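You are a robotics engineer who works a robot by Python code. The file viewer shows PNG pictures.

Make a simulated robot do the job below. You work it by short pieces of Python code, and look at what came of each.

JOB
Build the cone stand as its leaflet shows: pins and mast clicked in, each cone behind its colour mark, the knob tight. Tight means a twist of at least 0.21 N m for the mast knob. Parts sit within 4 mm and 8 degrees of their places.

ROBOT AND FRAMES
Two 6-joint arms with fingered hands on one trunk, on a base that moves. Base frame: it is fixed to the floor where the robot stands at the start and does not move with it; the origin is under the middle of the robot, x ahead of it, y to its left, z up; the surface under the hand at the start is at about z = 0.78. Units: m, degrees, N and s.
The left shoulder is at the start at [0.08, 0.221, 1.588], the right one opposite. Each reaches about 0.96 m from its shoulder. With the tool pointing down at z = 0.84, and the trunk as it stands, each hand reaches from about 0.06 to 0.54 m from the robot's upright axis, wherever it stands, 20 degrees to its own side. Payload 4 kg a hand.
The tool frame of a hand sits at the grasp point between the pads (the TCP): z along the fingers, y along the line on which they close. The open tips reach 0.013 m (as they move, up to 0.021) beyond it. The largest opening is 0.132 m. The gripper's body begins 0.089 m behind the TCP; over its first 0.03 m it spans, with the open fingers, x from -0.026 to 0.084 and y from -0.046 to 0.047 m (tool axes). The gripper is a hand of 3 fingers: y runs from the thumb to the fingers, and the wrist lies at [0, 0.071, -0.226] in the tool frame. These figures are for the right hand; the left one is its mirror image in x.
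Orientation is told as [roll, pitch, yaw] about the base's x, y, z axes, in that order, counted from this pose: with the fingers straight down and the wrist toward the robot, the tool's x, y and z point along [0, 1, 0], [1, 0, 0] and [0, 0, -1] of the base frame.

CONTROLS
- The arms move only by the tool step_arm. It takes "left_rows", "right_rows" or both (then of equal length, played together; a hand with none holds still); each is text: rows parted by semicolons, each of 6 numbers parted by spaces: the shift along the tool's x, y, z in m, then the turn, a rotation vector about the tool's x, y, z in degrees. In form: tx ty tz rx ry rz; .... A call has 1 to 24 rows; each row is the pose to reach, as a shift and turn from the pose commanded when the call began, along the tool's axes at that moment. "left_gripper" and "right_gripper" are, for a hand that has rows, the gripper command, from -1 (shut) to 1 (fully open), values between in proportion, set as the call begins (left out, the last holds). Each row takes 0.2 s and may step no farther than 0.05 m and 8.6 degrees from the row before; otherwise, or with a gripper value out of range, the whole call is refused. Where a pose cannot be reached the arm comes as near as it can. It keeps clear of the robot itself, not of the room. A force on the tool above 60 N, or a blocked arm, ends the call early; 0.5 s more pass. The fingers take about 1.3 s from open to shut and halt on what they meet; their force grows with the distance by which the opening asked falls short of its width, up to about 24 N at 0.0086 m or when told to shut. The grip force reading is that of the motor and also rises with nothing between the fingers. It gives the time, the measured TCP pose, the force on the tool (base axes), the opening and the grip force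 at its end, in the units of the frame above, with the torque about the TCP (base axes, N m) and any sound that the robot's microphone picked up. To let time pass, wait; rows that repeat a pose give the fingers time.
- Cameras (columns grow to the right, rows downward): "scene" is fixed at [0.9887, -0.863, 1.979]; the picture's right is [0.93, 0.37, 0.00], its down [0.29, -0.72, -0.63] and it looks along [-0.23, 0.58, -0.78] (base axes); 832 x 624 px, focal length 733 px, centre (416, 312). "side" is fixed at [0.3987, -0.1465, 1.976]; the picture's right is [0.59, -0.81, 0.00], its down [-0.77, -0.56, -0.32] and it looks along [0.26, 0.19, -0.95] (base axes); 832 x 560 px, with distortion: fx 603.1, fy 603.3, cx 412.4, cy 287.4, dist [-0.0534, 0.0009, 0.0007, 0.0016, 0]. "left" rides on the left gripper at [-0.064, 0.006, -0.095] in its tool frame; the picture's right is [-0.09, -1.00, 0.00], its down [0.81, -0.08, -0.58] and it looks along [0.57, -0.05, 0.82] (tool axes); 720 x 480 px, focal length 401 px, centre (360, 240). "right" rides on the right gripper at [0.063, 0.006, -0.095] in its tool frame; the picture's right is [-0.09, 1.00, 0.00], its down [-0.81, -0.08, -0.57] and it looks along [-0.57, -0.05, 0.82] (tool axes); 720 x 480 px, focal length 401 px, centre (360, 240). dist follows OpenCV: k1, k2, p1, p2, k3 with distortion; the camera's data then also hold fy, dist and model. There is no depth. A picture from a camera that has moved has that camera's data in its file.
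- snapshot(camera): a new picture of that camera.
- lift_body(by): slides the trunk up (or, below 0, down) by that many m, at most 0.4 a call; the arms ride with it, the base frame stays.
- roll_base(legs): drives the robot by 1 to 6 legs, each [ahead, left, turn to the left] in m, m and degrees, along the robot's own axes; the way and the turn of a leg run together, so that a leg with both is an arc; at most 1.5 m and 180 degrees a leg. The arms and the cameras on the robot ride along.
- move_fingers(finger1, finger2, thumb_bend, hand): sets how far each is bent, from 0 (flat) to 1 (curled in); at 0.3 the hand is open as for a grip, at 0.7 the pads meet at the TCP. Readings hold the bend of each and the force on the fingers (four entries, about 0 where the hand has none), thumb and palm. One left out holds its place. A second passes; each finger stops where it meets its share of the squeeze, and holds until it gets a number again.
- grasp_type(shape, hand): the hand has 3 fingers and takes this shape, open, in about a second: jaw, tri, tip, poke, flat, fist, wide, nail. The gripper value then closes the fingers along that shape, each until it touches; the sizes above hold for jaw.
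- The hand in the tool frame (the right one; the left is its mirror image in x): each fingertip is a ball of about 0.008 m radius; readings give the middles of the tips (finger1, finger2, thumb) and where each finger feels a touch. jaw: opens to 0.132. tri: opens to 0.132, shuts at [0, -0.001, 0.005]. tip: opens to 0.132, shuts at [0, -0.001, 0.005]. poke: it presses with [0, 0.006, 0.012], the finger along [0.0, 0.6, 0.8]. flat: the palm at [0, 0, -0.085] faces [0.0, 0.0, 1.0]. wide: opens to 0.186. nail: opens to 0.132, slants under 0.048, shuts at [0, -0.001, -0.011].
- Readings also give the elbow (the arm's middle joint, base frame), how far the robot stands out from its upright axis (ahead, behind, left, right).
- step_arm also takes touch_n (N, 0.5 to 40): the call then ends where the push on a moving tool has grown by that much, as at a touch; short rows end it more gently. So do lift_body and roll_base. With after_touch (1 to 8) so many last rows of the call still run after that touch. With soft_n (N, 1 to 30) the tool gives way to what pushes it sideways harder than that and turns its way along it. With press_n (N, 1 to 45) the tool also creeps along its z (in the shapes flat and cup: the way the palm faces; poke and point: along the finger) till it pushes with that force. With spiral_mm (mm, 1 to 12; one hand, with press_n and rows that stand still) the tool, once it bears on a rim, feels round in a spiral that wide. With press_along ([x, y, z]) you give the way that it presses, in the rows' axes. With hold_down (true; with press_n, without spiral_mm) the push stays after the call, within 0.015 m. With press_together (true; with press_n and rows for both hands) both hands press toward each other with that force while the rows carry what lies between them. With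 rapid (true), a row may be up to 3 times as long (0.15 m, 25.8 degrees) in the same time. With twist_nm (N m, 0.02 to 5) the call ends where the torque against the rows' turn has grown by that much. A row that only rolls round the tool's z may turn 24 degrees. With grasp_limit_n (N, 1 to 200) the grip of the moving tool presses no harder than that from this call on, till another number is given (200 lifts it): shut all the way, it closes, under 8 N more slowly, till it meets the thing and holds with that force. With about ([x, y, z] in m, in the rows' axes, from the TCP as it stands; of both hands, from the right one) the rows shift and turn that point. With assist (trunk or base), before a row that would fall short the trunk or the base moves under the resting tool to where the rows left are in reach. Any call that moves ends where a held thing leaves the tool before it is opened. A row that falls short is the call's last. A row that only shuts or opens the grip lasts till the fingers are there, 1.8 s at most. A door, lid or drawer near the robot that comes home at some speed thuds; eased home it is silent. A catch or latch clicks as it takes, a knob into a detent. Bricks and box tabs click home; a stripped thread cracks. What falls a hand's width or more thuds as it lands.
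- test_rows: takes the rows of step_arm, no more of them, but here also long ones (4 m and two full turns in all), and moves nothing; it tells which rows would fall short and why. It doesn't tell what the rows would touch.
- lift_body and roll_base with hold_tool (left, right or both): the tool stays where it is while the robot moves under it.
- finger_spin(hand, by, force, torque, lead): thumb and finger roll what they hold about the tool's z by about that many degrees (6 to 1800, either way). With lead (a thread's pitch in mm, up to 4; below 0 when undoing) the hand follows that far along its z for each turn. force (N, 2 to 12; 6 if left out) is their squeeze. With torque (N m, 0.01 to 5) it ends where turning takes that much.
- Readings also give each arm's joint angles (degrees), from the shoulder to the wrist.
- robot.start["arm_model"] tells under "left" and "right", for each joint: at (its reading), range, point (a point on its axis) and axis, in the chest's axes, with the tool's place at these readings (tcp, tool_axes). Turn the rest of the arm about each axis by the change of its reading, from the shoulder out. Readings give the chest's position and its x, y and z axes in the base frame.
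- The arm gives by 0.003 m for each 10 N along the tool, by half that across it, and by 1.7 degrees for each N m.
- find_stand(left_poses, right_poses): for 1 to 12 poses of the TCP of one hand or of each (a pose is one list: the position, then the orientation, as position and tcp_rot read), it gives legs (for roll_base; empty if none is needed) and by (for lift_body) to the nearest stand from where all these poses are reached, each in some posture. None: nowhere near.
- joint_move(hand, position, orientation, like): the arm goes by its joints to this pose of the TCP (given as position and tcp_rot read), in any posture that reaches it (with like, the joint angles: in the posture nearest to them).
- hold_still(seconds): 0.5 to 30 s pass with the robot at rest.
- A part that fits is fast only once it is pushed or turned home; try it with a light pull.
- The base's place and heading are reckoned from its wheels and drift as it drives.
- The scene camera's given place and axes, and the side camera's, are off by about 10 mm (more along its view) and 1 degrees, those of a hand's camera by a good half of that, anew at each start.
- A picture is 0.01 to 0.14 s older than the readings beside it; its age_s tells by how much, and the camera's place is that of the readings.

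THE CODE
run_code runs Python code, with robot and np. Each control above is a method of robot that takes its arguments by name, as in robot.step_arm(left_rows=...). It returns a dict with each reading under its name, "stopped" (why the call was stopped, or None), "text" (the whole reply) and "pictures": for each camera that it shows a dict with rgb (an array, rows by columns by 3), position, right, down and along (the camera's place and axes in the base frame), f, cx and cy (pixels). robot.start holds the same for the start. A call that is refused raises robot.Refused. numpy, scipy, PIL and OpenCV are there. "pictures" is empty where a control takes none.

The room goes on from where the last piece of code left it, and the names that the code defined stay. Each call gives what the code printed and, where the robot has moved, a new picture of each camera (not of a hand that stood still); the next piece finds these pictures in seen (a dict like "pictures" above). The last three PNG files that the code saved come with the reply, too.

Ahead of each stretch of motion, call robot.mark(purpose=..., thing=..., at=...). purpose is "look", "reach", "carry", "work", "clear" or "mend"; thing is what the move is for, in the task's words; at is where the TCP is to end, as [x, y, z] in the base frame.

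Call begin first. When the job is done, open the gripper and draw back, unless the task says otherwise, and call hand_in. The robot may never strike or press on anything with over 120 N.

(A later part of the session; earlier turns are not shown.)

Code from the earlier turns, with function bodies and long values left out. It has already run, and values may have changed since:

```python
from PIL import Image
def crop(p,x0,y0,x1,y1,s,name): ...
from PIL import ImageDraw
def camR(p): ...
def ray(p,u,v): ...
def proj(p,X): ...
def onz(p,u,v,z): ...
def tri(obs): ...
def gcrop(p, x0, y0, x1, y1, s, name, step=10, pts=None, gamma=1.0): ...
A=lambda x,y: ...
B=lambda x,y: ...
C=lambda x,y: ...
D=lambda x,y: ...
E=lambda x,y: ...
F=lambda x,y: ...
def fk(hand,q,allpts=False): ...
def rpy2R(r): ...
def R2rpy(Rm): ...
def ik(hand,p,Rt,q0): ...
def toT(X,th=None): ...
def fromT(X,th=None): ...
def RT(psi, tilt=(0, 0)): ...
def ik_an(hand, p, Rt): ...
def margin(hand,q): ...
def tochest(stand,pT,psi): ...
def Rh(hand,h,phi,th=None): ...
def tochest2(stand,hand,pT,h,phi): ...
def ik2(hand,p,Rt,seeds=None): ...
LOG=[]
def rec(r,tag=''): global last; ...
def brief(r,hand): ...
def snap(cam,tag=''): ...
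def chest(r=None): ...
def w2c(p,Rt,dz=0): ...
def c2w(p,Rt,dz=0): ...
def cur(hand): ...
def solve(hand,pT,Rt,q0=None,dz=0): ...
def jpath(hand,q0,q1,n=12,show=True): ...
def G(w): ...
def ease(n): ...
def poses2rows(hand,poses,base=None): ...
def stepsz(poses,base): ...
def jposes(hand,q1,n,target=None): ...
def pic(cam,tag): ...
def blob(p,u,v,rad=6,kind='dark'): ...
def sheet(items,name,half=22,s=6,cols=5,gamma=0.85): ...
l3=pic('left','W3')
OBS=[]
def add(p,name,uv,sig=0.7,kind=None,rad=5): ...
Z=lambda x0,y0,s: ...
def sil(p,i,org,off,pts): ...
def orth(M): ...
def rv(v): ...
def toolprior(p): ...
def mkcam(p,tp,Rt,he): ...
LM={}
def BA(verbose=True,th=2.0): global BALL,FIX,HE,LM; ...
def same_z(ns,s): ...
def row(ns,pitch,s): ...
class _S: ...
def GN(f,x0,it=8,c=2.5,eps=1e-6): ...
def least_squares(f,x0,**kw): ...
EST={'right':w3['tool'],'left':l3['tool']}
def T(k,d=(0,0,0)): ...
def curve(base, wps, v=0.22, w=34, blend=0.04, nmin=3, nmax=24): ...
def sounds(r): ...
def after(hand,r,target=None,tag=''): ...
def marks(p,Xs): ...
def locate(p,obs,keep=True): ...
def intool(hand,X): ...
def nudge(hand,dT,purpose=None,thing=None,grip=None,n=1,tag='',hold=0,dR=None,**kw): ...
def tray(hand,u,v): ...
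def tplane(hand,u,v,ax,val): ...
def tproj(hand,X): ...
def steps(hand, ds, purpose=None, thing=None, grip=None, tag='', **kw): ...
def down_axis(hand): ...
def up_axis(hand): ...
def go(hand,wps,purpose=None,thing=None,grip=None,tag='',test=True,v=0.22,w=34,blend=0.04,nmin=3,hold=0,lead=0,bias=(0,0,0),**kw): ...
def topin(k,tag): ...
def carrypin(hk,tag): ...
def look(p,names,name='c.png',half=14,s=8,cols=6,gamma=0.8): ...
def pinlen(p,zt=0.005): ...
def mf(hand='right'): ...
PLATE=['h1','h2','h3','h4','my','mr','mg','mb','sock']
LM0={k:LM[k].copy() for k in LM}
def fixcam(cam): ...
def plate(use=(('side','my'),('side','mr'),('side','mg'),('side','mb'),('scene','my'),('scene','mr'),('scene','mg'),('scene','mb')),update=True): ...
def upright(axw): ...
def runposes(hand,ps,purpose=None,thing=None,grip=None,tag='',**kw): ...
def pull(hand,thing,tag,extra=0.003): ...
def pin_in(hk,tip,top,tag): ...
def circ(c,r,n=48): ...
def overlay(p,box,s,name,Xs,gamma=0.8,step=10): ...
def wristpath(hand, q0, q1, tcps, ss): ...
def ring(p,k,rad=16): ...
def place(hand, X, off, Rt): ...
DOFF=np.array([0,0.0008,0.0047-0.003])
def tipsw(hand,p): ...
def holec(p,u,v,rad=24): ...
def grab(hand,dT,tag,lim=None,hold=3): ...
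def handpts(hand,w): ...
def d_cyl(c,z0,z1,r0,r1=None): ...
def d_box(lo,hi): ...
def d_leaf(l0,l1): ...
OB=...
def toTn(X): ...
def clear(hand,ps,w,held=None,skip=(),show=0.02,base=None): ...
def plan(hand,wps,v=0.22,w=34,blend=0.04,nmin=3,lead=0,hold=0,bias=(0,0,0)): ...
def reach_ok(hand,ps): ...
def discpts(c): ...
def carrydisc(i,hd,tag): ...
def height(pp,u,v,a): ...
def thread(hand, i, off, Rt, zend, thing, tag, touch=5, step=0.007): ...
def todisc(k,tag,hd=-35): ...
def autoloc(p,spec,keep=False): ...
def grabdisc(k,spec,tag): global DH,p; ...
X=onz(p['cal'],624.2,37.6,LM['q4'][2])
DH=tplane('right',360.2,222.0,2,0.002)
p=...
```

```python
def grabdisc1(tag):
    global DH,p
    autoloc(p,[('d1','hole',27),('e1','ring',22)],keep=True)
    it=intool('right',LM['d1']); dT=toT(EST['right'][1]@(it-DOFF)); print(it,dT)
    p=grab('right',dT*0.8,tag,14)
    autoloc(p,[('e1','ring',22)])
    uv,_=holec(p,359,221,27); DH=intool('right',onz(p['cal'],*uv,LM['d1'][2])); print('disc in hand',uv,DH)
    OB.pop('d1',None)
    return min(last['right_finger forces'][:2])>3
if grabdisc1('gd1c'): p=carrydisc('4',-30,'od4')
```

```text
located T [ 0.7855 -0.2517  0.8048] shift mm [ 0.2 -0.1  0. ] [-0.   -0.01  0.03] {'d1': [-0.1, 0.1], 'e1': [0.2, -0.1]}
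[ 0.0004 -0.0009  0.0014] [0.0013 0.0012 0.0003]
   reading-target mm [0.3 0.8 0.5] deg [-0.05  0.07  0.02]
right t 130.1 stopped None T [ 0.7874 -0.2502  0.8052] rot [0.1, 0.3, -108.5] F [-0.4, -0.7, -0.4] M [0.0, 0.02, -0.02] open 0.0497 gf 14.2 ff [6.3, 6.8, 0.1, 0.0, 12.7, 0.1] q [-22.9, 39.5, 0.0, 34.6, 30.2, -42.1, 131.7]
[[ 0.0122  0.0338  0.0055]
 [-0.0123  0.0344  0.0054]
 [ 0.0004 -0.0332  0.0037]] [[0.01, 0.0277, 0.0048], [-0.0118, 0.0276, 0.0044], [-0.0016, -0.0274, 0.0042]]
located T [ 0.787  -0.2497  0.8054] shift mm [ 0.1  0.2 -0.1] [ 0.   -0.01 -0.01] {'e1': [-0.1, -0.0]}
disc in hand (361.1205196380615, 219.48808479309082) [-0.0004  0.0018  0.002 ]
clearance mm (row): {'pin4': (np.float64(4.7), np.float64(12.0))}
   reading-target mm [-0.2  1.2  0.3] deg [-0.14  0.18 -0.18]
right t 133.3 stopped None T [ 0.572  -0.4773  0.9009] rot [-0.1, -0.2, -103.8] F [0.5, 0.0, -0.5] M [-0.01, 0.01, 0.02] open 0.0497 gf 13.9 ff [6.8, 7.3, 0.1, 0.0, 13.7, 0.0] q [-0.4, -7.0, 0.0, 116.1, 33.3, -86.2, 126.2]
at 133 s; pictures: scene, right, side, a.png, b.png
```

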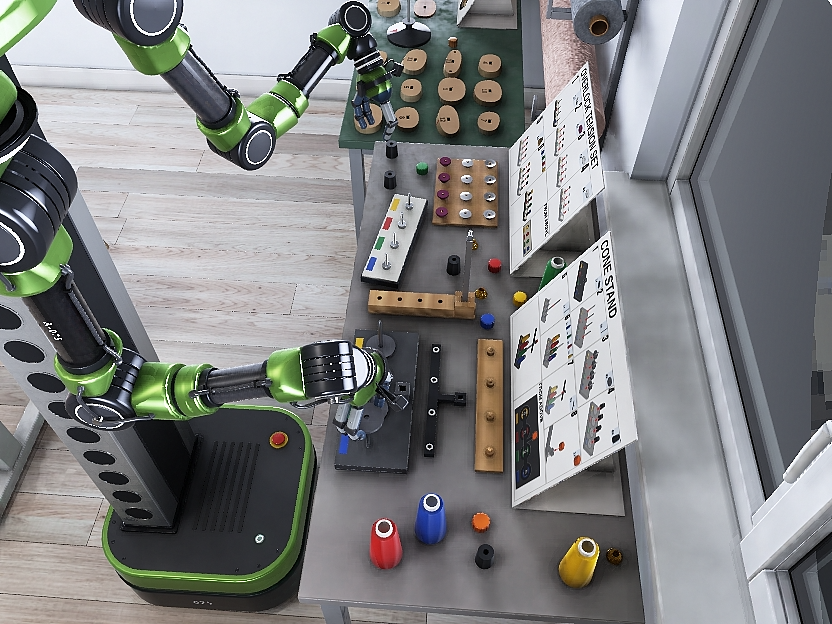

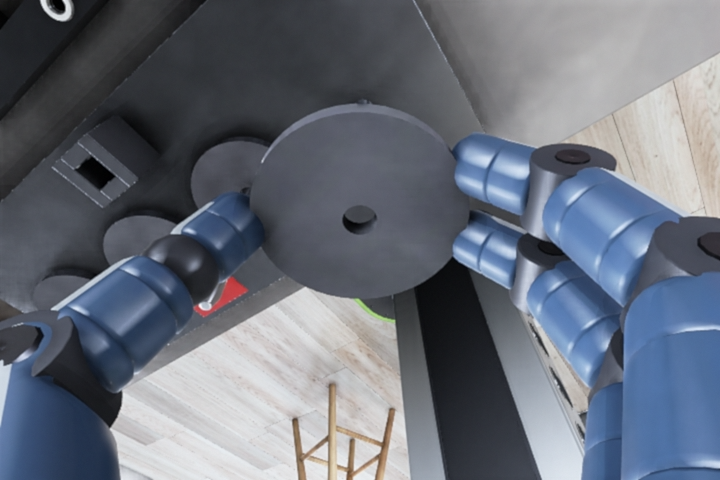

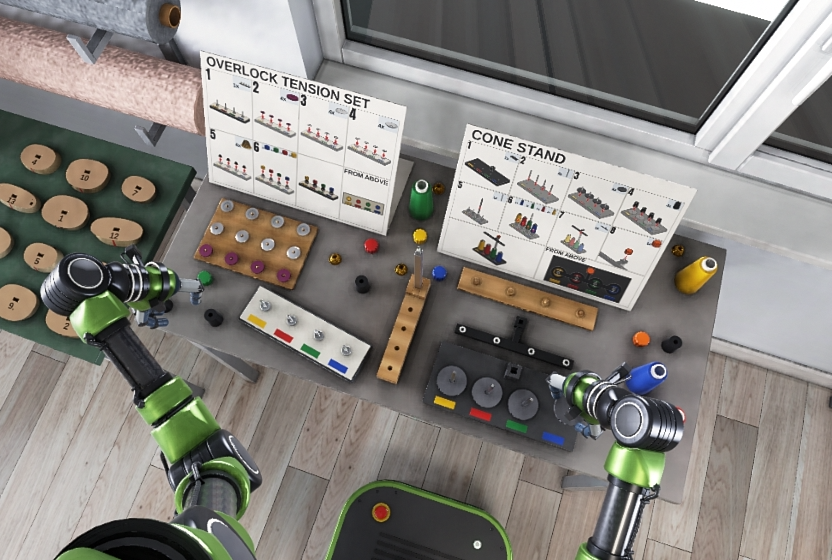

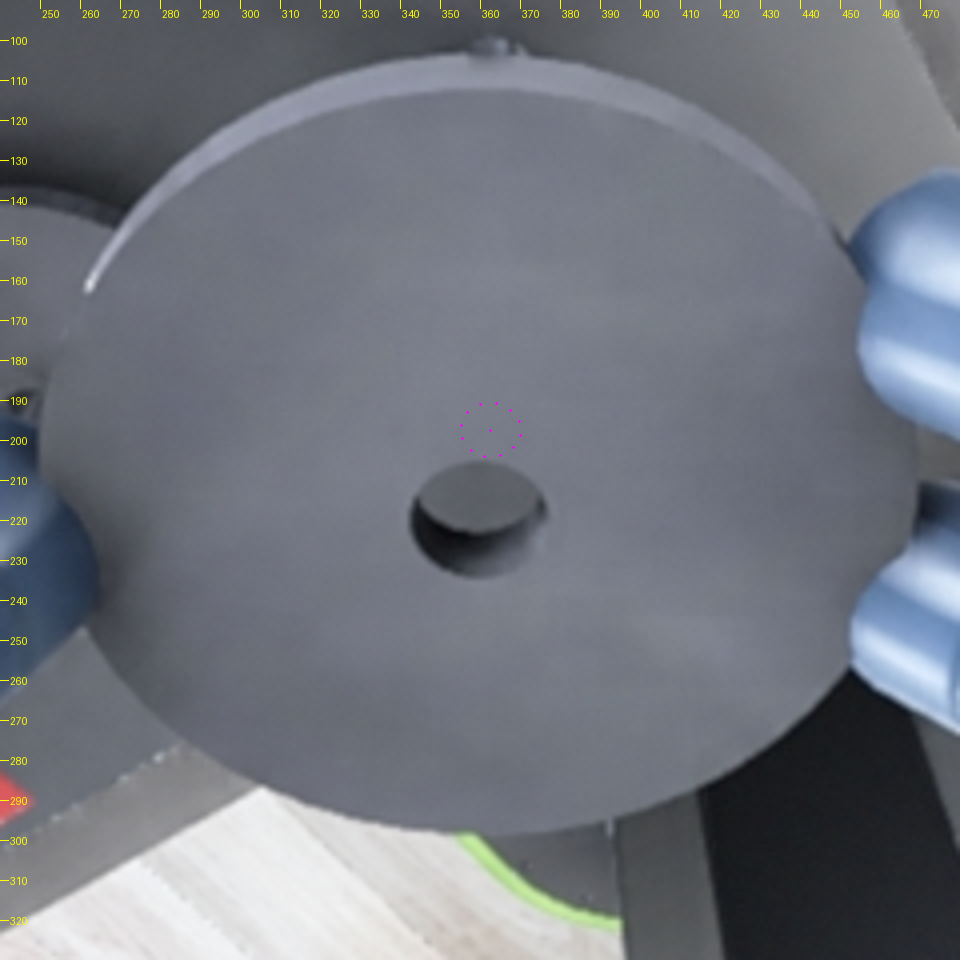

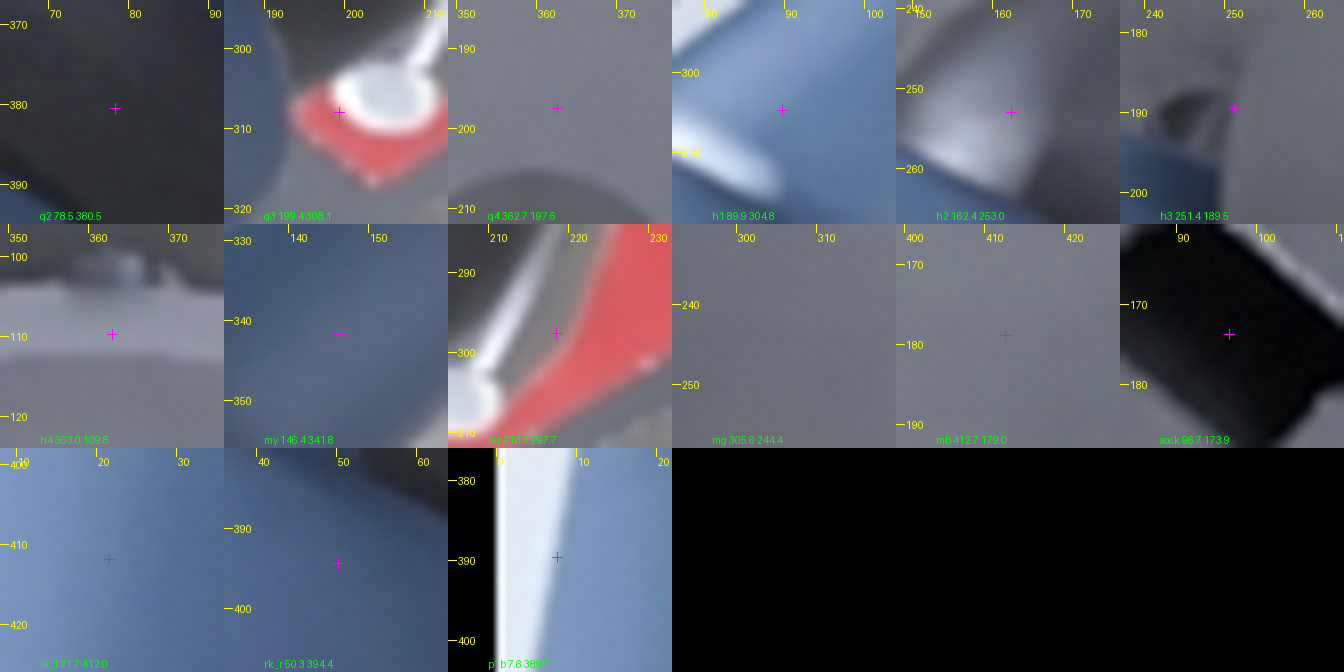

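```python
locate(p,[('sock',blob(p,*blob(p,95,173,26),26),1.0),('h4',(363.0,109.2),1.5),('e3',(58,4.5),2.0)],keep=False)
X=onz(p['cal'],205.2,306,LM['q3'][2]); print('q3',toT(X-LM['h3'])*1000); LM['q3']=X
DH=tplane('right',360.0,219.6,2,0.002); print(DH,intool('right',LM['q4']))
def thread(hand,i,off,Rt,zend,thing,tag,touch=5,step=0.007,drift=(0,0,0),slow=4):
    c=toT(EST[hand][0]); gq=place(hand,LM['q'+i],off,Rt); gh=place(hand,LM['h'+i],off,Rt)+np.array(drift)
    zs=[c[2]-0.001]; 
    while zs[-1]>zend+1e-6: zs.append(max(zend,zs[-1]-(0.004 if len(zs)<slow else step)))
    ps=[]
    for zz in zs:
        s=np.clip((gq[2]-zz)/(gq[2]-gh[2]),0,1); g=gq*(1-s)+gh*s; ps.append((fromT([g[0],g[1],zz]),Rt))
    print('first shift mm',toT(ps[0][0]-EST[hand][0])*1000,len(ps))
    clear(hand,ps,last[hand+'_opening']+0.003,skip=('pin'+i,),show=0.012)
    return runposes(hand,ps,'carry',thing,tag=tag,touch_n=touch)
p=thread('right','4',DH,Rh('right',-30,0),0.8165,'disc','td4',drift=(0,0.001,0))
OB['disc4']=d_cyl(T('h4'),0.8026,0.8086,0.029)
def hold_o(k,zt=0.7835): return circ(LM[k],0.011,24)+circ(LM[k],0.0045,12)+circ([LM[k][0],LM[k][1],zt],0.0135,24)
overlay(pic('right','g2c'),(125,170,235,270),9,'a.png',hold_o('k3'),gamma=0.6)
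overlay(l3,(360,30,450,125),9,'b.png',hold_o('k2'),gamma=0.6)
```

```text
located T [ 0.5718 -0.4775  0.9013] shift mm [-0.3 -0.2 -0.2] [-0.01  0.    0.02] {'sock': [0.4, 0.1], 'h4': [-0.1, -0.3], 'e3': [-0.5, 0.1]}
q3 [-2.2891 -1.2399 85.6   ]
[-0.0004  0.0015  0.002 ] [0.0005 0.0023 0.0131]
first shift mm [ 0.3293 -1.2195 -1.    ] 15
clearance mm (row): {'plate': (np.float64(1.2), np.float64(15.0)), 'disc3': (np.float64(7.8), np.float64(15.0))}
   reading-target mm [ 0.1 -0.   0.6] deg [-0.16 -0.26  0.3 ]
right t 137.6 stopped None T [ 0.571  -0.4787  0.8173] rot [0.3, 0.0, -103.4] F [0.2, -1.6, 1.2] M [0.01, -0.01, -0.02] open 0.0497 gf 13.7 ff [7.2, 7.8, 0.0, 0.0, 13.3, 0.1] q [-0.4, -8.5, 0.0, 103.5, 34.8, -74.5, 117.6]
at 138 s; pictures: scene, right, side, a.png, b.png
```

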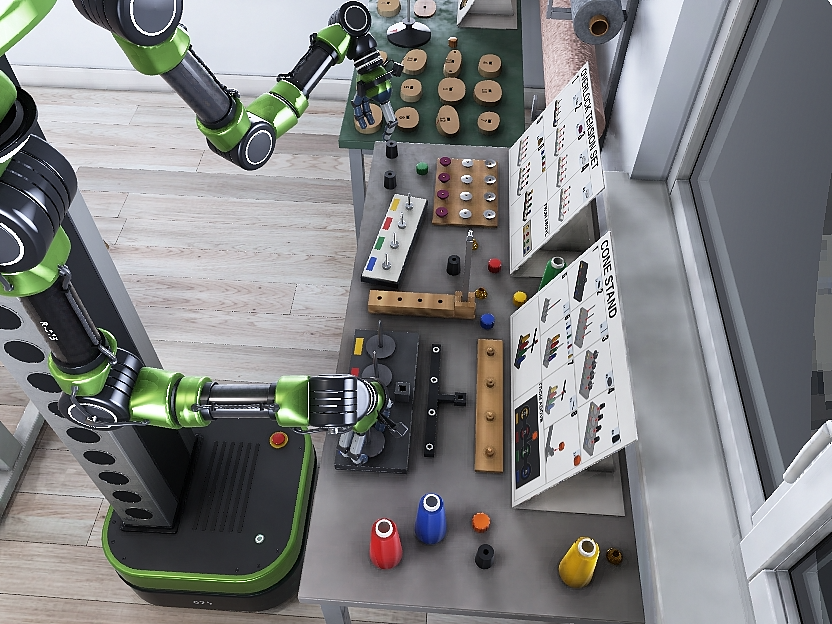

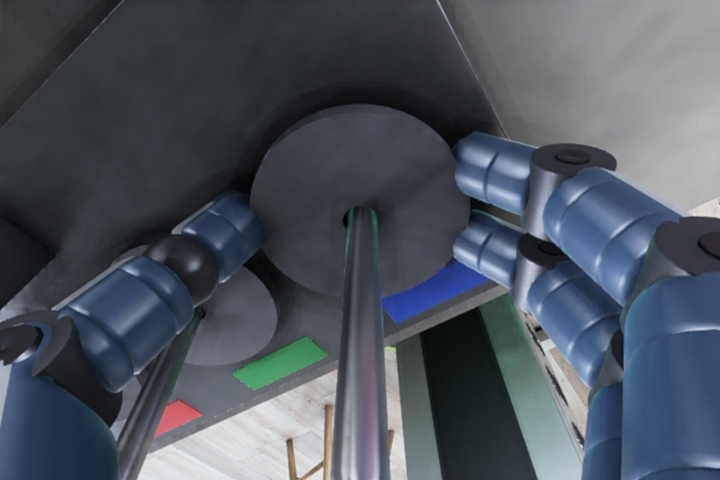

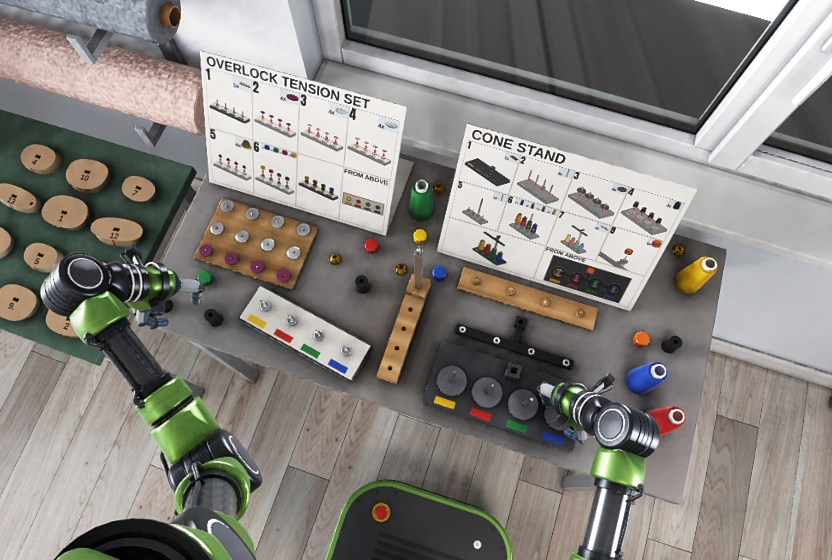

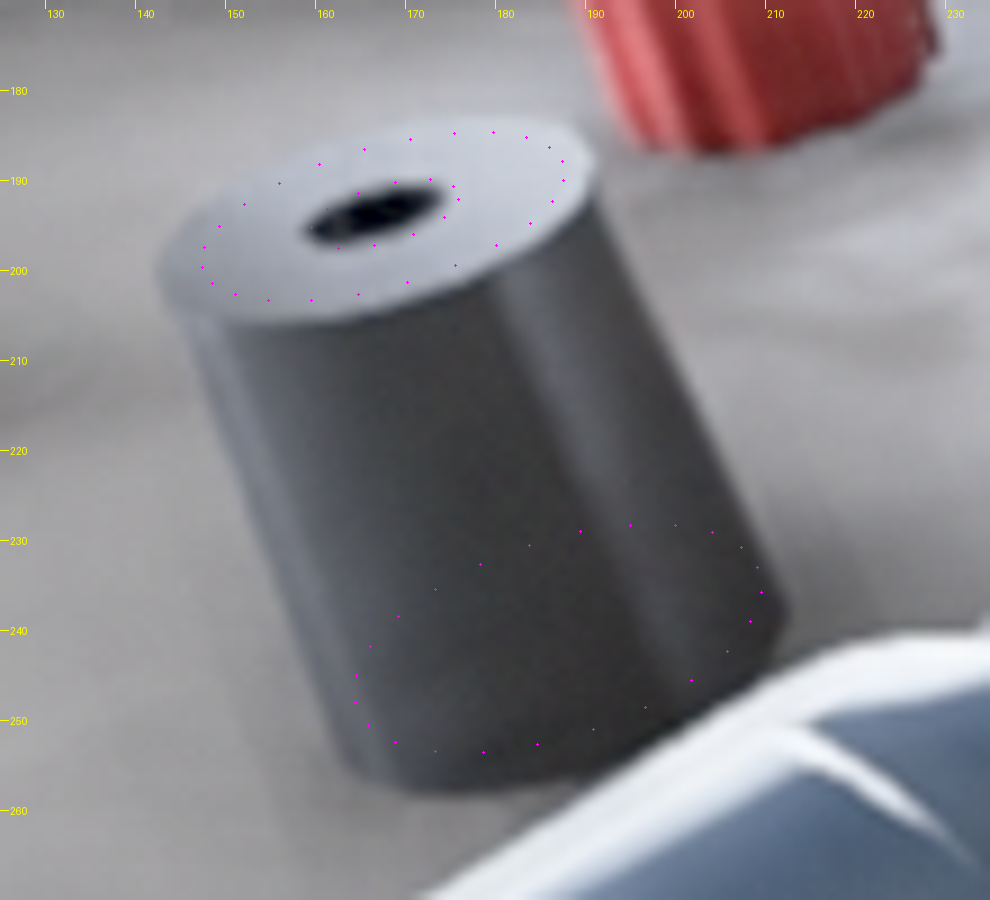

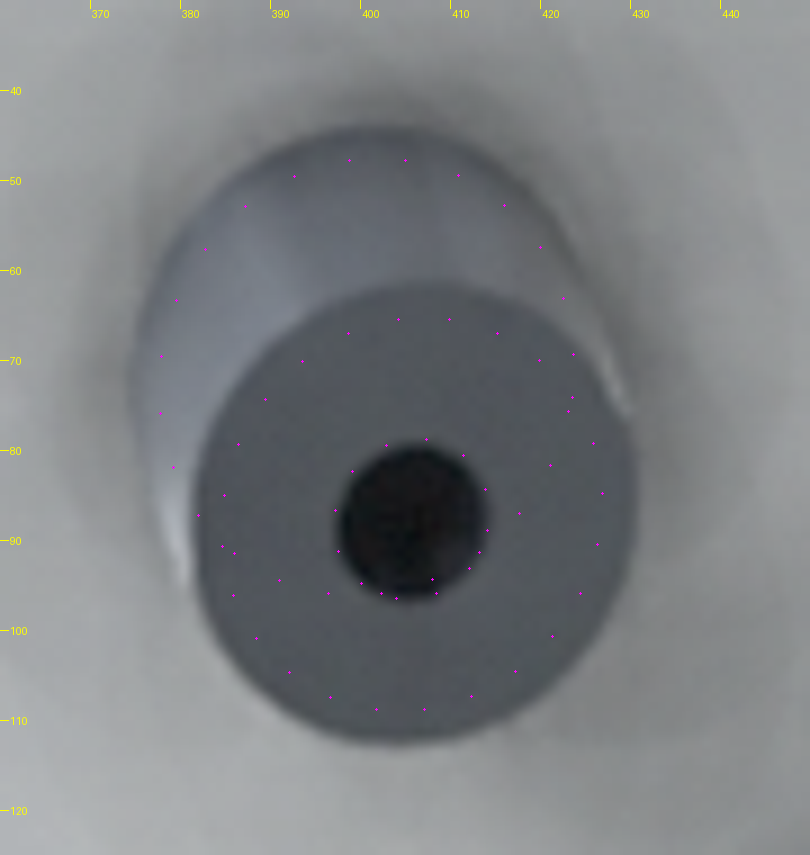

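```python
for i in '1234': OB['k'+i]=d_cyl(T('k'+i),0.783,0.8163,0.0155,0.013)
KOFF=np.array([0,0.0019,0.0047-0.0163])   # centre of the holder's top face in the tool frame
def runboth(psL,psR,purpose,thing,gL=None,gR=None,tag='',main='right',**kw):
    n=max(len(psL),len(psR)); psL=[EST['left']]*(n-len(psL))+list(psL); psR=list(psR)+[psR[-1]]*(n-len(psR))
    a={'left_rows':poses2rows('left',psL,EST['left']),'right_rows':poses2rows('right',psR,EST['right'])}
    t=robot.test_rows(**a)['text']
    if not t.startswith('every row'): print(t); raise RuntimeError('reach')
    robot.mark(purpose=purpose,thing=thing,at=[float(x) for x in (psR if main=='right' else psL)[-1][0]])
    if gL is not None: a['left_gripper']=gL
    if gR is not None: a['right_gripper']=gR
    a.update(kw); r=robot.step_arm(**a)
    return after('left',r,psL[-1],tag),after('right',r,psR[-1],tag)
RK=Rh('right',-30,0); c=toT(EST['right'][0]); g=place('right',LM['k4'],KOFF,RK)
psR=plan('right',[((c[0],c[1],0.935),None),((g[0],g[1],0.935),RK),(g,RK)],v=0.2,blend=[0.025,0.04],lead=2)
print(len(psR)); mR=clear('right',psR[3:],0.06,base=psR[2],show=0.02)
EST['left']=l3['tool']
RL=Rh('left',45,0); g=place('left',LM['k2'],KOFF,RL)
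psL=plan('left',[(g+[0,0,0.06],RL),(g,RL)],v=0.1,blend=0.03); print(len(psL)); mL=clear('left',psL,0.046,show=0.02)
if min(mR,mL)>2:
    pl,p=runboth(psL,psR,'reach','holder',gL=G(0.046),gR=G(0.06),tag='gk')
```

```text
19
clearance mm (row): {'table': (np.float64(8.2), np.float64(16.0)), 'knob': (np.float64(13.4), np.float64(16.0)), 'pin3': (np.float64(19.7), np.float64(0.2)), 'k4': (np.float64(15.8), np.float64(16.0)), 'disc4': (np.float64(17.5), np.float64(0.2))}
10
clearance mm (row): {'table': (np.float64(8.2), np.float64(10.0)), 'k2': (np.float64(9.2), np.float64(10.0))}
   reading-target mm [ 0.9  0.1 -0.4] deg [ 0.27 -0.01 -0.01]
left t 142.6 stopped None T [0.5421 0.2349 0.8042] rot [-0.2, -0.2, 151.2] F [-0.8, -0.3, 0.3] M [0.01, 0.01, 0.01] open 0.0455 gf 0.1 ff [0.0, 0.1, 0.0, 0.0, 0.0, 0.1] q [52.4, 16.9, 0.0, 71.2, 39.5, -93.6, 82.2]
   reading-target mm [-0.4  0.1  0.5] deg [ 0.13  0.06 -0.11]
right t 142.6 stopped None T [ 0.7821 -0.6626  0.8047] rot [-0.1, 0.1, -103.8] F [-0.2, -0.9, 0.6] M [0.0, 0.01, 0.02] open 0.0598 gf 0.1 ff [0.0, 0.3, 0.0, 0.0, 0.0, 0.0] q [19.2, 33.2, 0.0, 45.7, 41.1, -73.9, 91.7]
at 143 s; pictures: scene, right, left, side
```

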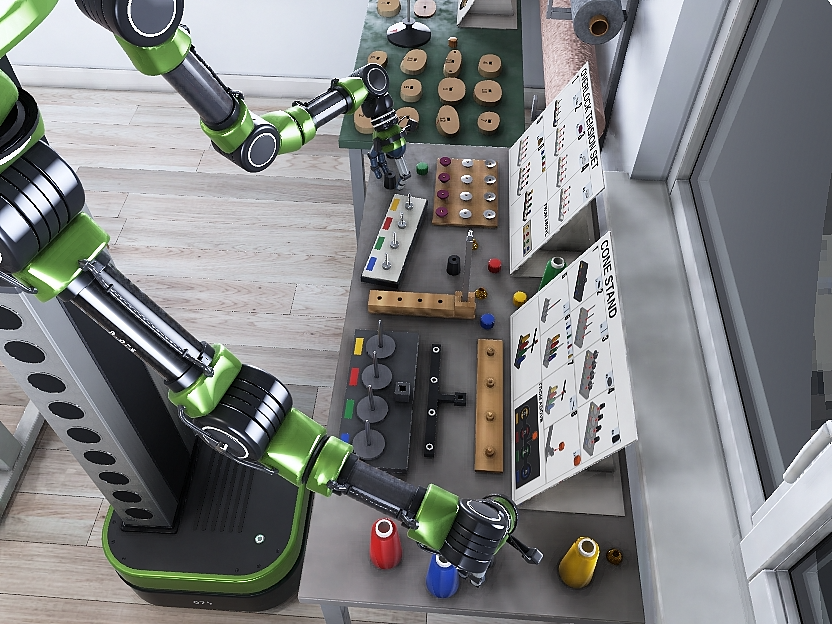

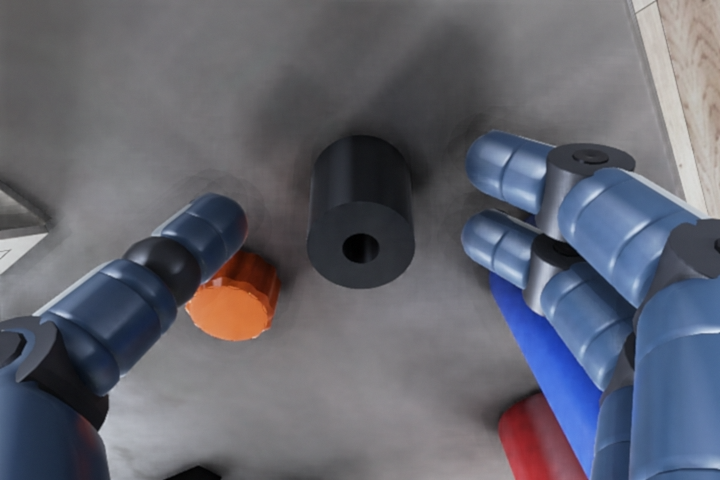

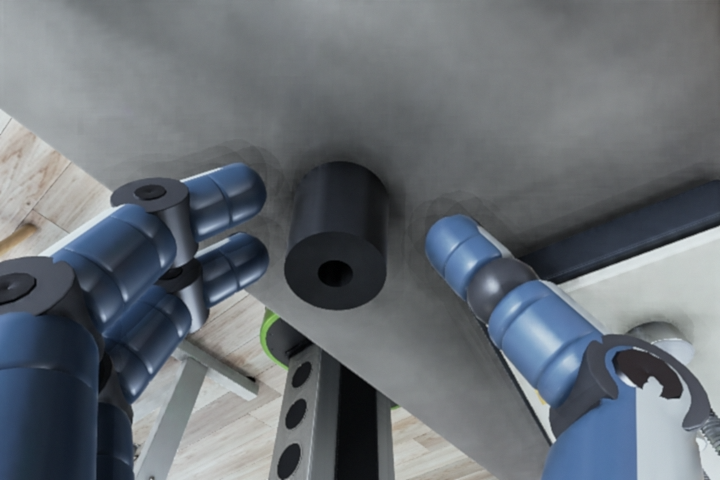

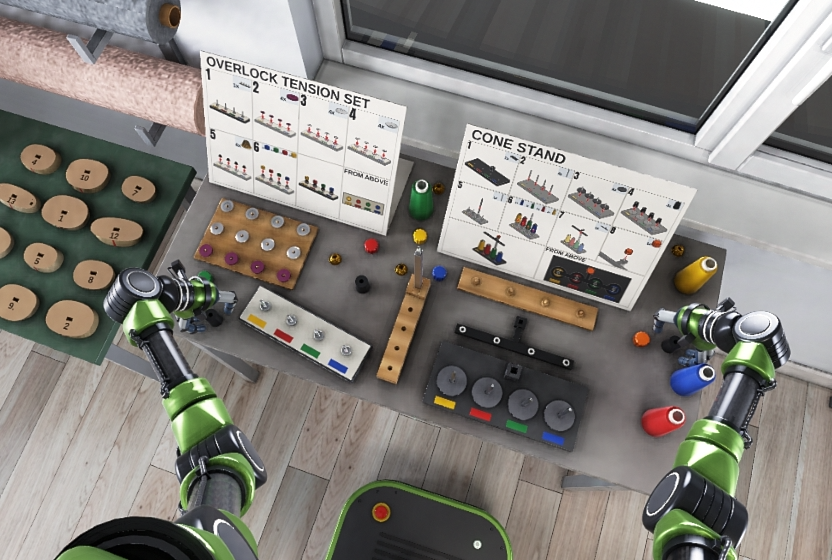

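```python
for x,_ in psR: print(toT(x))
print(LOG[-1][1]['text'])
s1=fixcam('scene'); s2=fixcam('side')
gcrop(s1,350,480,560,620,6,'a.png'); gcrop(s2,620,290,790,460,6,'b.png')
print(OB['blue'](np.array([[0.689,-0.619,0.9],[0.72,-0.619,0.85]])))
```

```text
[ 0.5711 -0.4781  0.8168]
[ 0.5711 -0.4781  0.8168]
[ 0.5711 -0.4781  0.8326]
[ 0.5711 -0.4781  0.8529]
[ 0.5711 -0.4781  0.8776]
[ 0.5711 -0.4781  0.9064]
[ 0.5811 -0.4868  0.9331]
[ 0.6074 -0.5097  0.935 ]
[ 0.6354 -0.5342  0.935 ]
[ 0.6644 -0.5595  0.935 ]
[ 0.6938 -0.5851  0.935 ]
[ 0.7228 -0.6104  0.935 ]
[ 0.7508 -0.6348  0.935 ]
[ 0.7752 -0.656   0.9243]
[ 0.7823 -0.6622  0.8942]
[ 0.7823 -0.6622  0.8655]
[ 0.7823 -0.6622  0.8407]
[ 0.7823 -0.6622  0.8204]
[ 0.7823 -0.6622  0.8047]
clock: 142.6
left_position: [0.4543, 0.3777, 0.8042]
left_tcp_rot: [-0.2, -0.2, 151.2]
left_force: [-0.8, -0.3, 0.3]
left_wrist_torque: [0.01, 0.01, 0.01]
left_opening: 0.0455
left_grasp_force: 0.1
left_shape: jaw
left_bend: [0.56, 0.56, 0.56]
left_finger forces: [0.0, 0.1, 0.0, 0.0, 0.0, 0.1]
left_fingertips: [[-0.0121, 0.0316, 0.0049], [0.0117, 0.0312, 0.0053], [-0.0006, -0.0318, 0.0041]]
left_joint angles: [52.4, 16.9, 0.0, 71.2, 39.5, -93.6, 82.2]
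left_elbow: [0.2714, 0.0928, 1.08]
right_position: [0.9367, -0.4163, 0.8047]
right_tcp_rot: [-0.1, 0.1, -103.8]
right_force: [-0.2, -0.9, 0.6]
right_wrist_torque: [0.0, 0.01, 0.02]
right_opening: 0.0598
right_grasp_force: 0.1
right_shape: tip
right_bend: [0.52, 0.52, 0.52]
right_finger forces: [0.0, 0.3, 0.0, 0.0, 0.0, 0.0]
right_fingertips: [[0.0114, 0.0382, 0.0051], [-0.0121, 0.0382, 0.005], [0.0002, -0.0391, 0.0042]]
right_touch: [-, [-0.021, 0.0611, -0.046], -]
right_joint angles: [19.2, 33.2, 0.0, 45.7, 41.1, -73.9, 91.7]
right_elbow: [0.5906, -0.4756, 1.1365]
left joints allow a turn about the tool's z of: [50.0, -80.0]
right joints allow a turn about the tool's z of: [60.0, -20.0]
trunk travel left (down, up): [-0.68, 0.16]
robot x, y, heading: [0.2121, -0.2838, 17.1]
stands out: [0.731, 0.29, 0.671, 0.473]
chest position: [0.2132, -0.2793, 1.4273]
chest axes: [[0.9547, 0.2975, -0.0026], [-0.2975, 0.9547, -0.0004], [0.0024, 0.0012, 1.0]]
[0.0075 0.0113]
at 143 s; pictures: a.png, b.png
```

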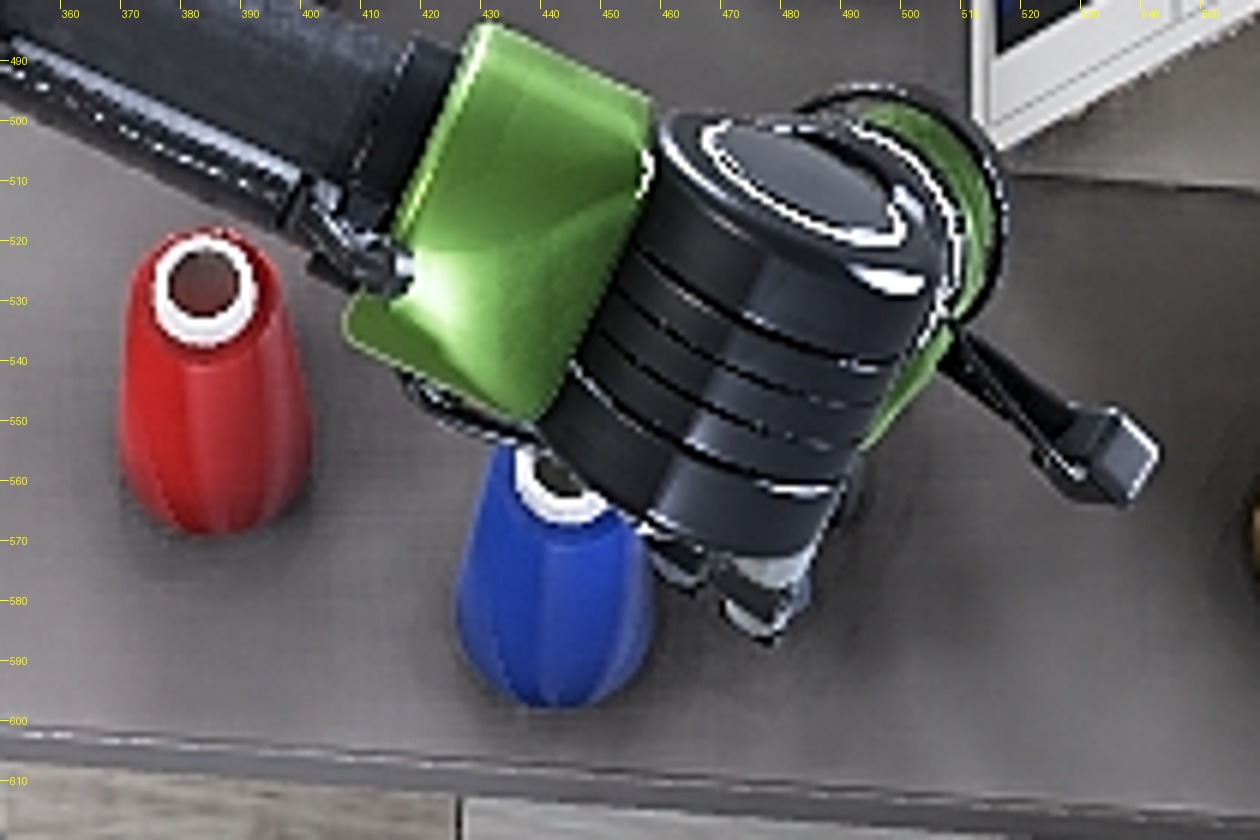

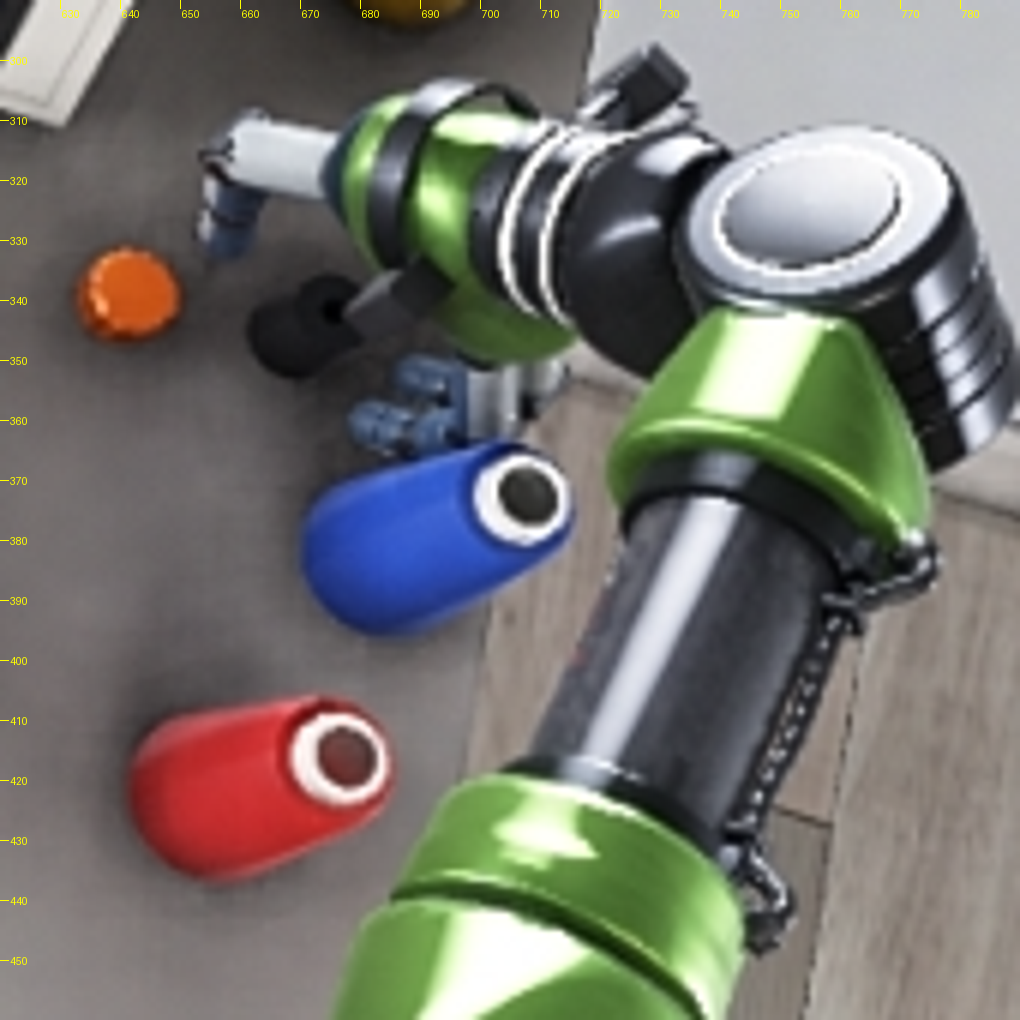

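```python
X,r_=tri([(s1,350+562/6,480+466/6),(s2,620+528/6,290+495/6)]); print('blue top',toT(X),r_)
Xb=onz(s2,620+528/6,290+495/6,LM['blue'][2]); print(toT(Xb),'in tool',intool('right',Xb))
print('red',toT(onz(s2,620+346/6,290+756/6,LM['red'][2])),toT(LM['red']))
LM['blue']=Xb; OBS[:]=[o for o in OBS if o[1]!='blue']; OB['blue']=d_cyl(T('blue'),0.783,0.8925,0.0245,0.016)
print('edge',toT(onz(s2,620+487/6,290+620/6,0.783)),toT(onz(s1,350+560/6,480+778/6,0.783)))
plate();
sheet([(k,s1,*proj(s1,LM[k])) for k in('q1','q2','q3','q4')]+[(k,s2,*proj(s2,LM[k])) for k in('q1','q2','q3','q4')],'b.png',half=10,s=14,cols=4)
overlay(s1,(410,530,480,610),10,'a.png',circ(Xb,0.0125)+circ([Xb[0],Xb[1],0.783],0.0245))
```

```text
blue top [ 0.7141 -0.7059  0.8914] [array([ 0.6, -0.2]), array([0.1, 0.5])]
[ 0.7145 -0.7051  0.8926] in tool [-0.037   0.0709 -0.0877]
red [ 0.6193 -0.6662  0.8925] [ 0.6195 -0.6662  0.8925]
edge [ 0.7052 -0.7442  0.783 ] [ 0.7181 -0.7493  0.783 ]
plate shift mm [-0.1064  0.0638] deg -0.016496099198206056 res [-0.1 -0.1  0.  -0.  -0.   0.   0.1  0.  -0.   0.   0.   0.1 -0.  -0.   3.6 -4. ]
at 143 s; pictures: b.png, a.png
```

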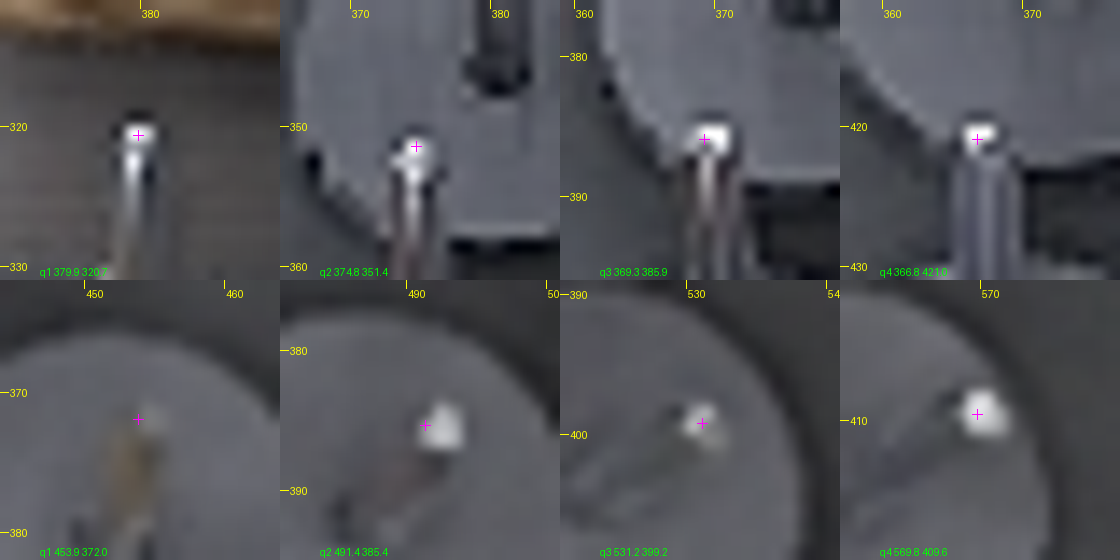

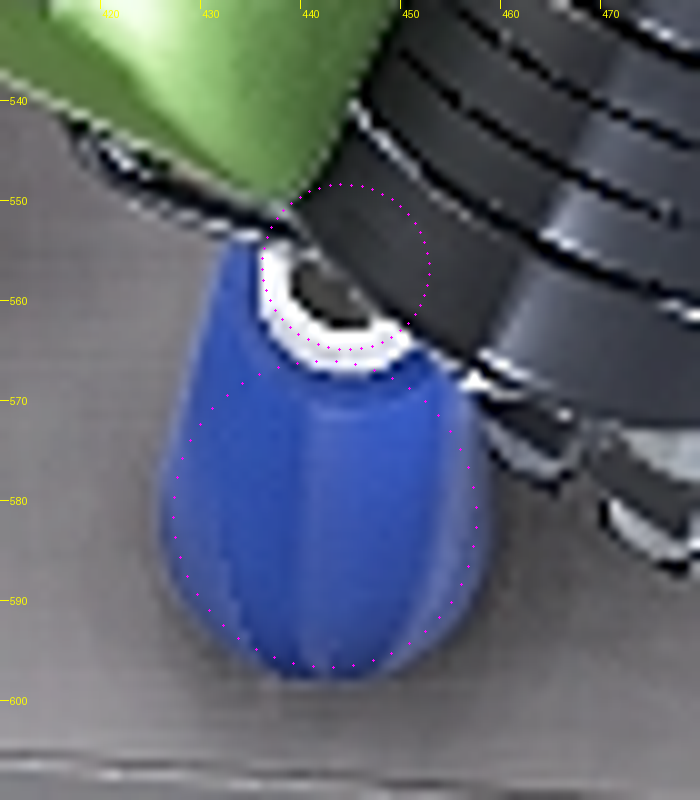

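```python
LM.update({k:LM0[k].copy() for k in PLATE})
def pintips(picks):
    for k,(a,b) in picks.items():
        zq=LM['h'+k[1]][2]+0.0856
        Xs=[onz(c,*uv,zq) for c,uv in((s1,a),(s2,b)) if uv is not None]
        print(k,[np.round(toT(X-LM['h'+k[1]])[:2]*1000,1) for X in Xs]); LM[k]=np.mean(Xs,axis=0)
pintips({'q1':((379.9,320.6),(454.8,371.7)),'q2':((374.8,351.6),(492.6,385.4)),'q3':((369.9,385.8),(531.3,399.3)),'q4':((367.0,420.7),(570.2,409.4))})
uvR=holec(p,360,248,27); uvL=holec(pl,335,273,27); print(uvR,uvL)
gcrop(p,290,120,430,300,6,'a.png',pts=[uvR[0]],gamma=0.6); gcrop(pl,265,145,405,325,6,'b.png',pts=[uvL[0]],gamma=0.6)
print(proj(p['cal'],LM['k4']),proj(pl['cal'],LM['k2']))
```

```text
q1 [array([1.4, 1.5]), array([ 2.5, -0.1])]
q2 [array([-0.6,  1.4]), array([-0. , -0.4])]
q3 [array([-1.3, -0.9]), array([-2.4, -1.4])]
q4 [array([1.5, 0.7]), array([ 1.9, -0.4])]
((360.6196060180664, 248.18011856079102), (29.591197967529297, 36.22370529174805)) ((335.02328300476074, 273.4074878692627), (26.426494598388672, 34.47555923461914))
[361.1285 246.6198] [335.1562 273.8585]
at 143 s; pictures: a.png, b.png
```

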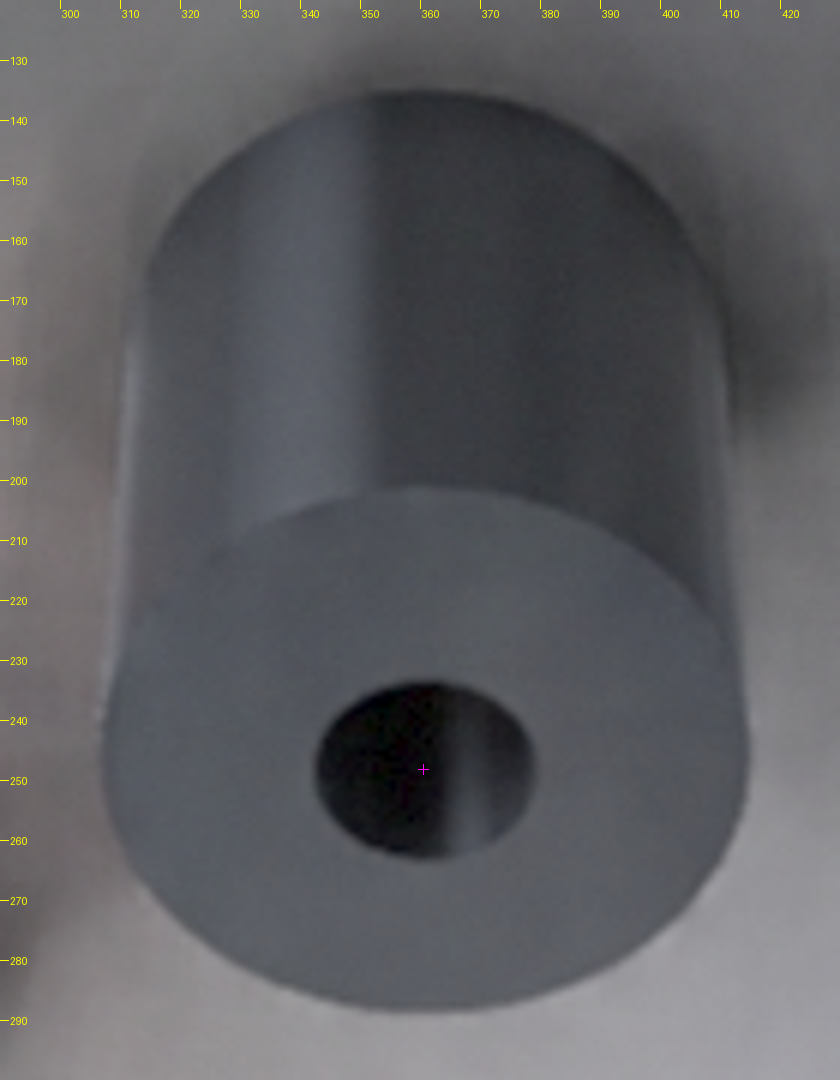

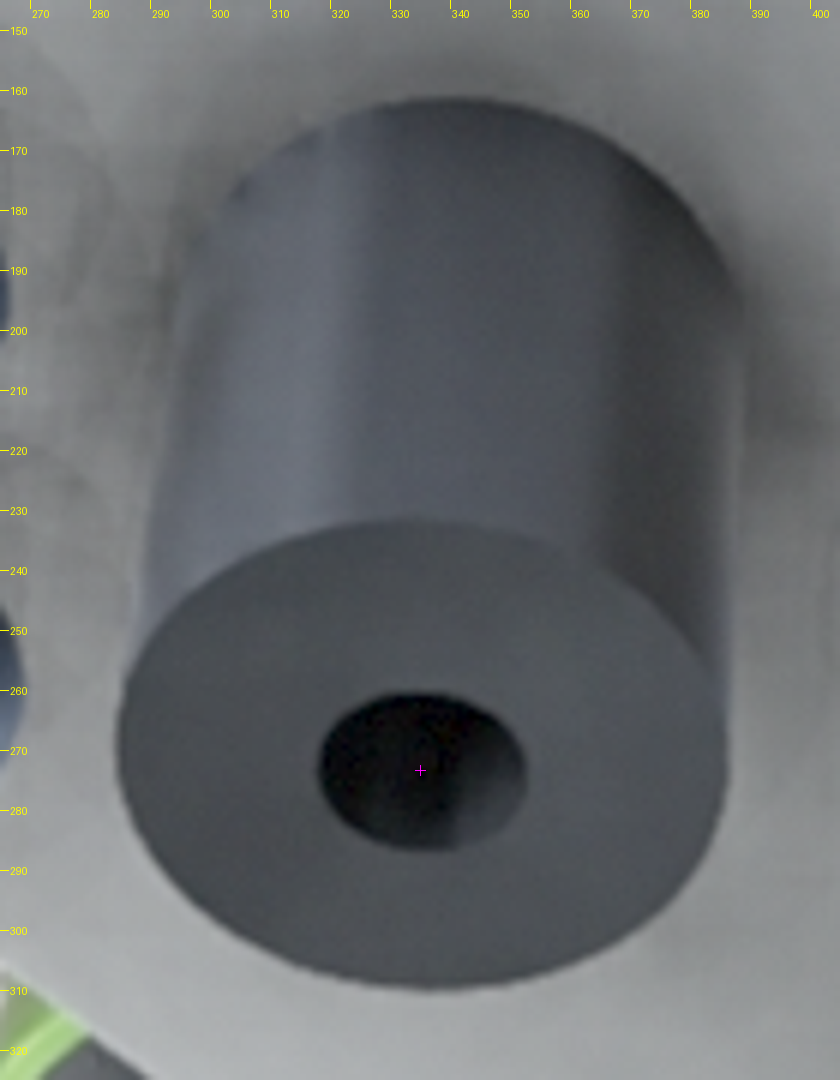

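```python
locate(p,[('k4',(360.8,248.1),0.6),('knob',(226.5,313),2.0)]); locate(pl,[('k2',(335.3,273.4),0.6)])
zR=intool('right',LM['k4'])[2]; zL=intool('left',LM['k2'])[2]; print(intool('right',LM['k4']),intool('left',LM['k2']))
r=robot.step_arm(left_rows='0 0 0 0 0 0',right_rows='0 0 0 0 0 0',left_gripper=-1,right_gripper=-1,grasp_limit_n=16)
eL,eR=EST['left'],EST['right']
pl=after('left',r,None,'gkc'); p=after('right',r,None,'gkc'); EST['left'],EST['right']=eL,eR
def toverlay(hand,p,box,s,name,Xs,gamma=0.6):
    im=gcrop(p,*box,s,None,gamma=gamma); d=ImageDraw.Draw(im)
    for X in Xs:
        u,v=tproj(hand,X); x,y=(u-box[0])*s,(v-box[1])*s; d.ellipse([x-1,y-1,x+1,y+1],fill=(255,0,255))
    im.save(name)
def holder_in_hand(hand,p,zt,name,tilt=(0,0)):
    u,v=tproj(hand,[0,0.002,zt]); uv,_=holec(p,u,v,30); top=tplane(hand,*uv,2,zt); bot=top+[tilt[0],tilt[1],0.0335]
    toverlay(hand,p,(int(u)-75,int(v)-135,int(u)+75,int(v)+55),5,name,circ(top,0.013)+circ(top,0.0045,12)+circ(bot,0.0155)); print(hand,'holder top',top)
    return top,bot
KR=holder_in_hand('right',p,zR,'a.png'); KL=holder_in_hand('left',pl,zL,'b.png')
```

```text
located T [ 0.782  -0.6623  0.8046] shift mm [ 0.2 -0.2 -0.6] [-0.01  0.01  0.02] {'k4': [-0.1, -0.1], 'knob': [2.5, 0.6]}
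located T [0.5421 0.2349 0.8046] shift mm [-0.4 -0.1  0.3] [ 0. -0.  0.] {'k2': [-0.0, 0.1]}
[ 0.0001  0.0017 -0.0117] [ 0.0003  0.0023 -0.0117]
left t 146.1 stopped None T [0.5426 0.2359 0.8038] rot [-0.2, -0.2, 151.3] F [-0.2, -0.1, 0.7] M [-0.04, -0.02, 0.01] open 0.0206 gf 15.0 ff [7.2, 6.2, 0.0, 0.0, 12.8, 0.0] q [52.4, 16.9, 0.0, 71.0, 39.5, -93.6, 82.1]
right t 146.1 stopped None T [ 0.782  -0.6625  0.8046] rot [0.0, 0.1, -103.8] F [-1.1, 0.2, -0.5] M [0.0, 0.02, -0.02] open 0.0209 gf 15.6 ff [6.2, 7.5, 0.0, 0.0, 13.0, 0.0] q [19.3, 33.1, 0.0, 45.8, 41.1, -73.8, 91.7]
right holder top [-0.0009  0.0031 -0.0117]
left holder top [ 0.0009  0.0026 -0.0117]
at 146 s; pictures: scene, right, left, side, a.png, b.png
```

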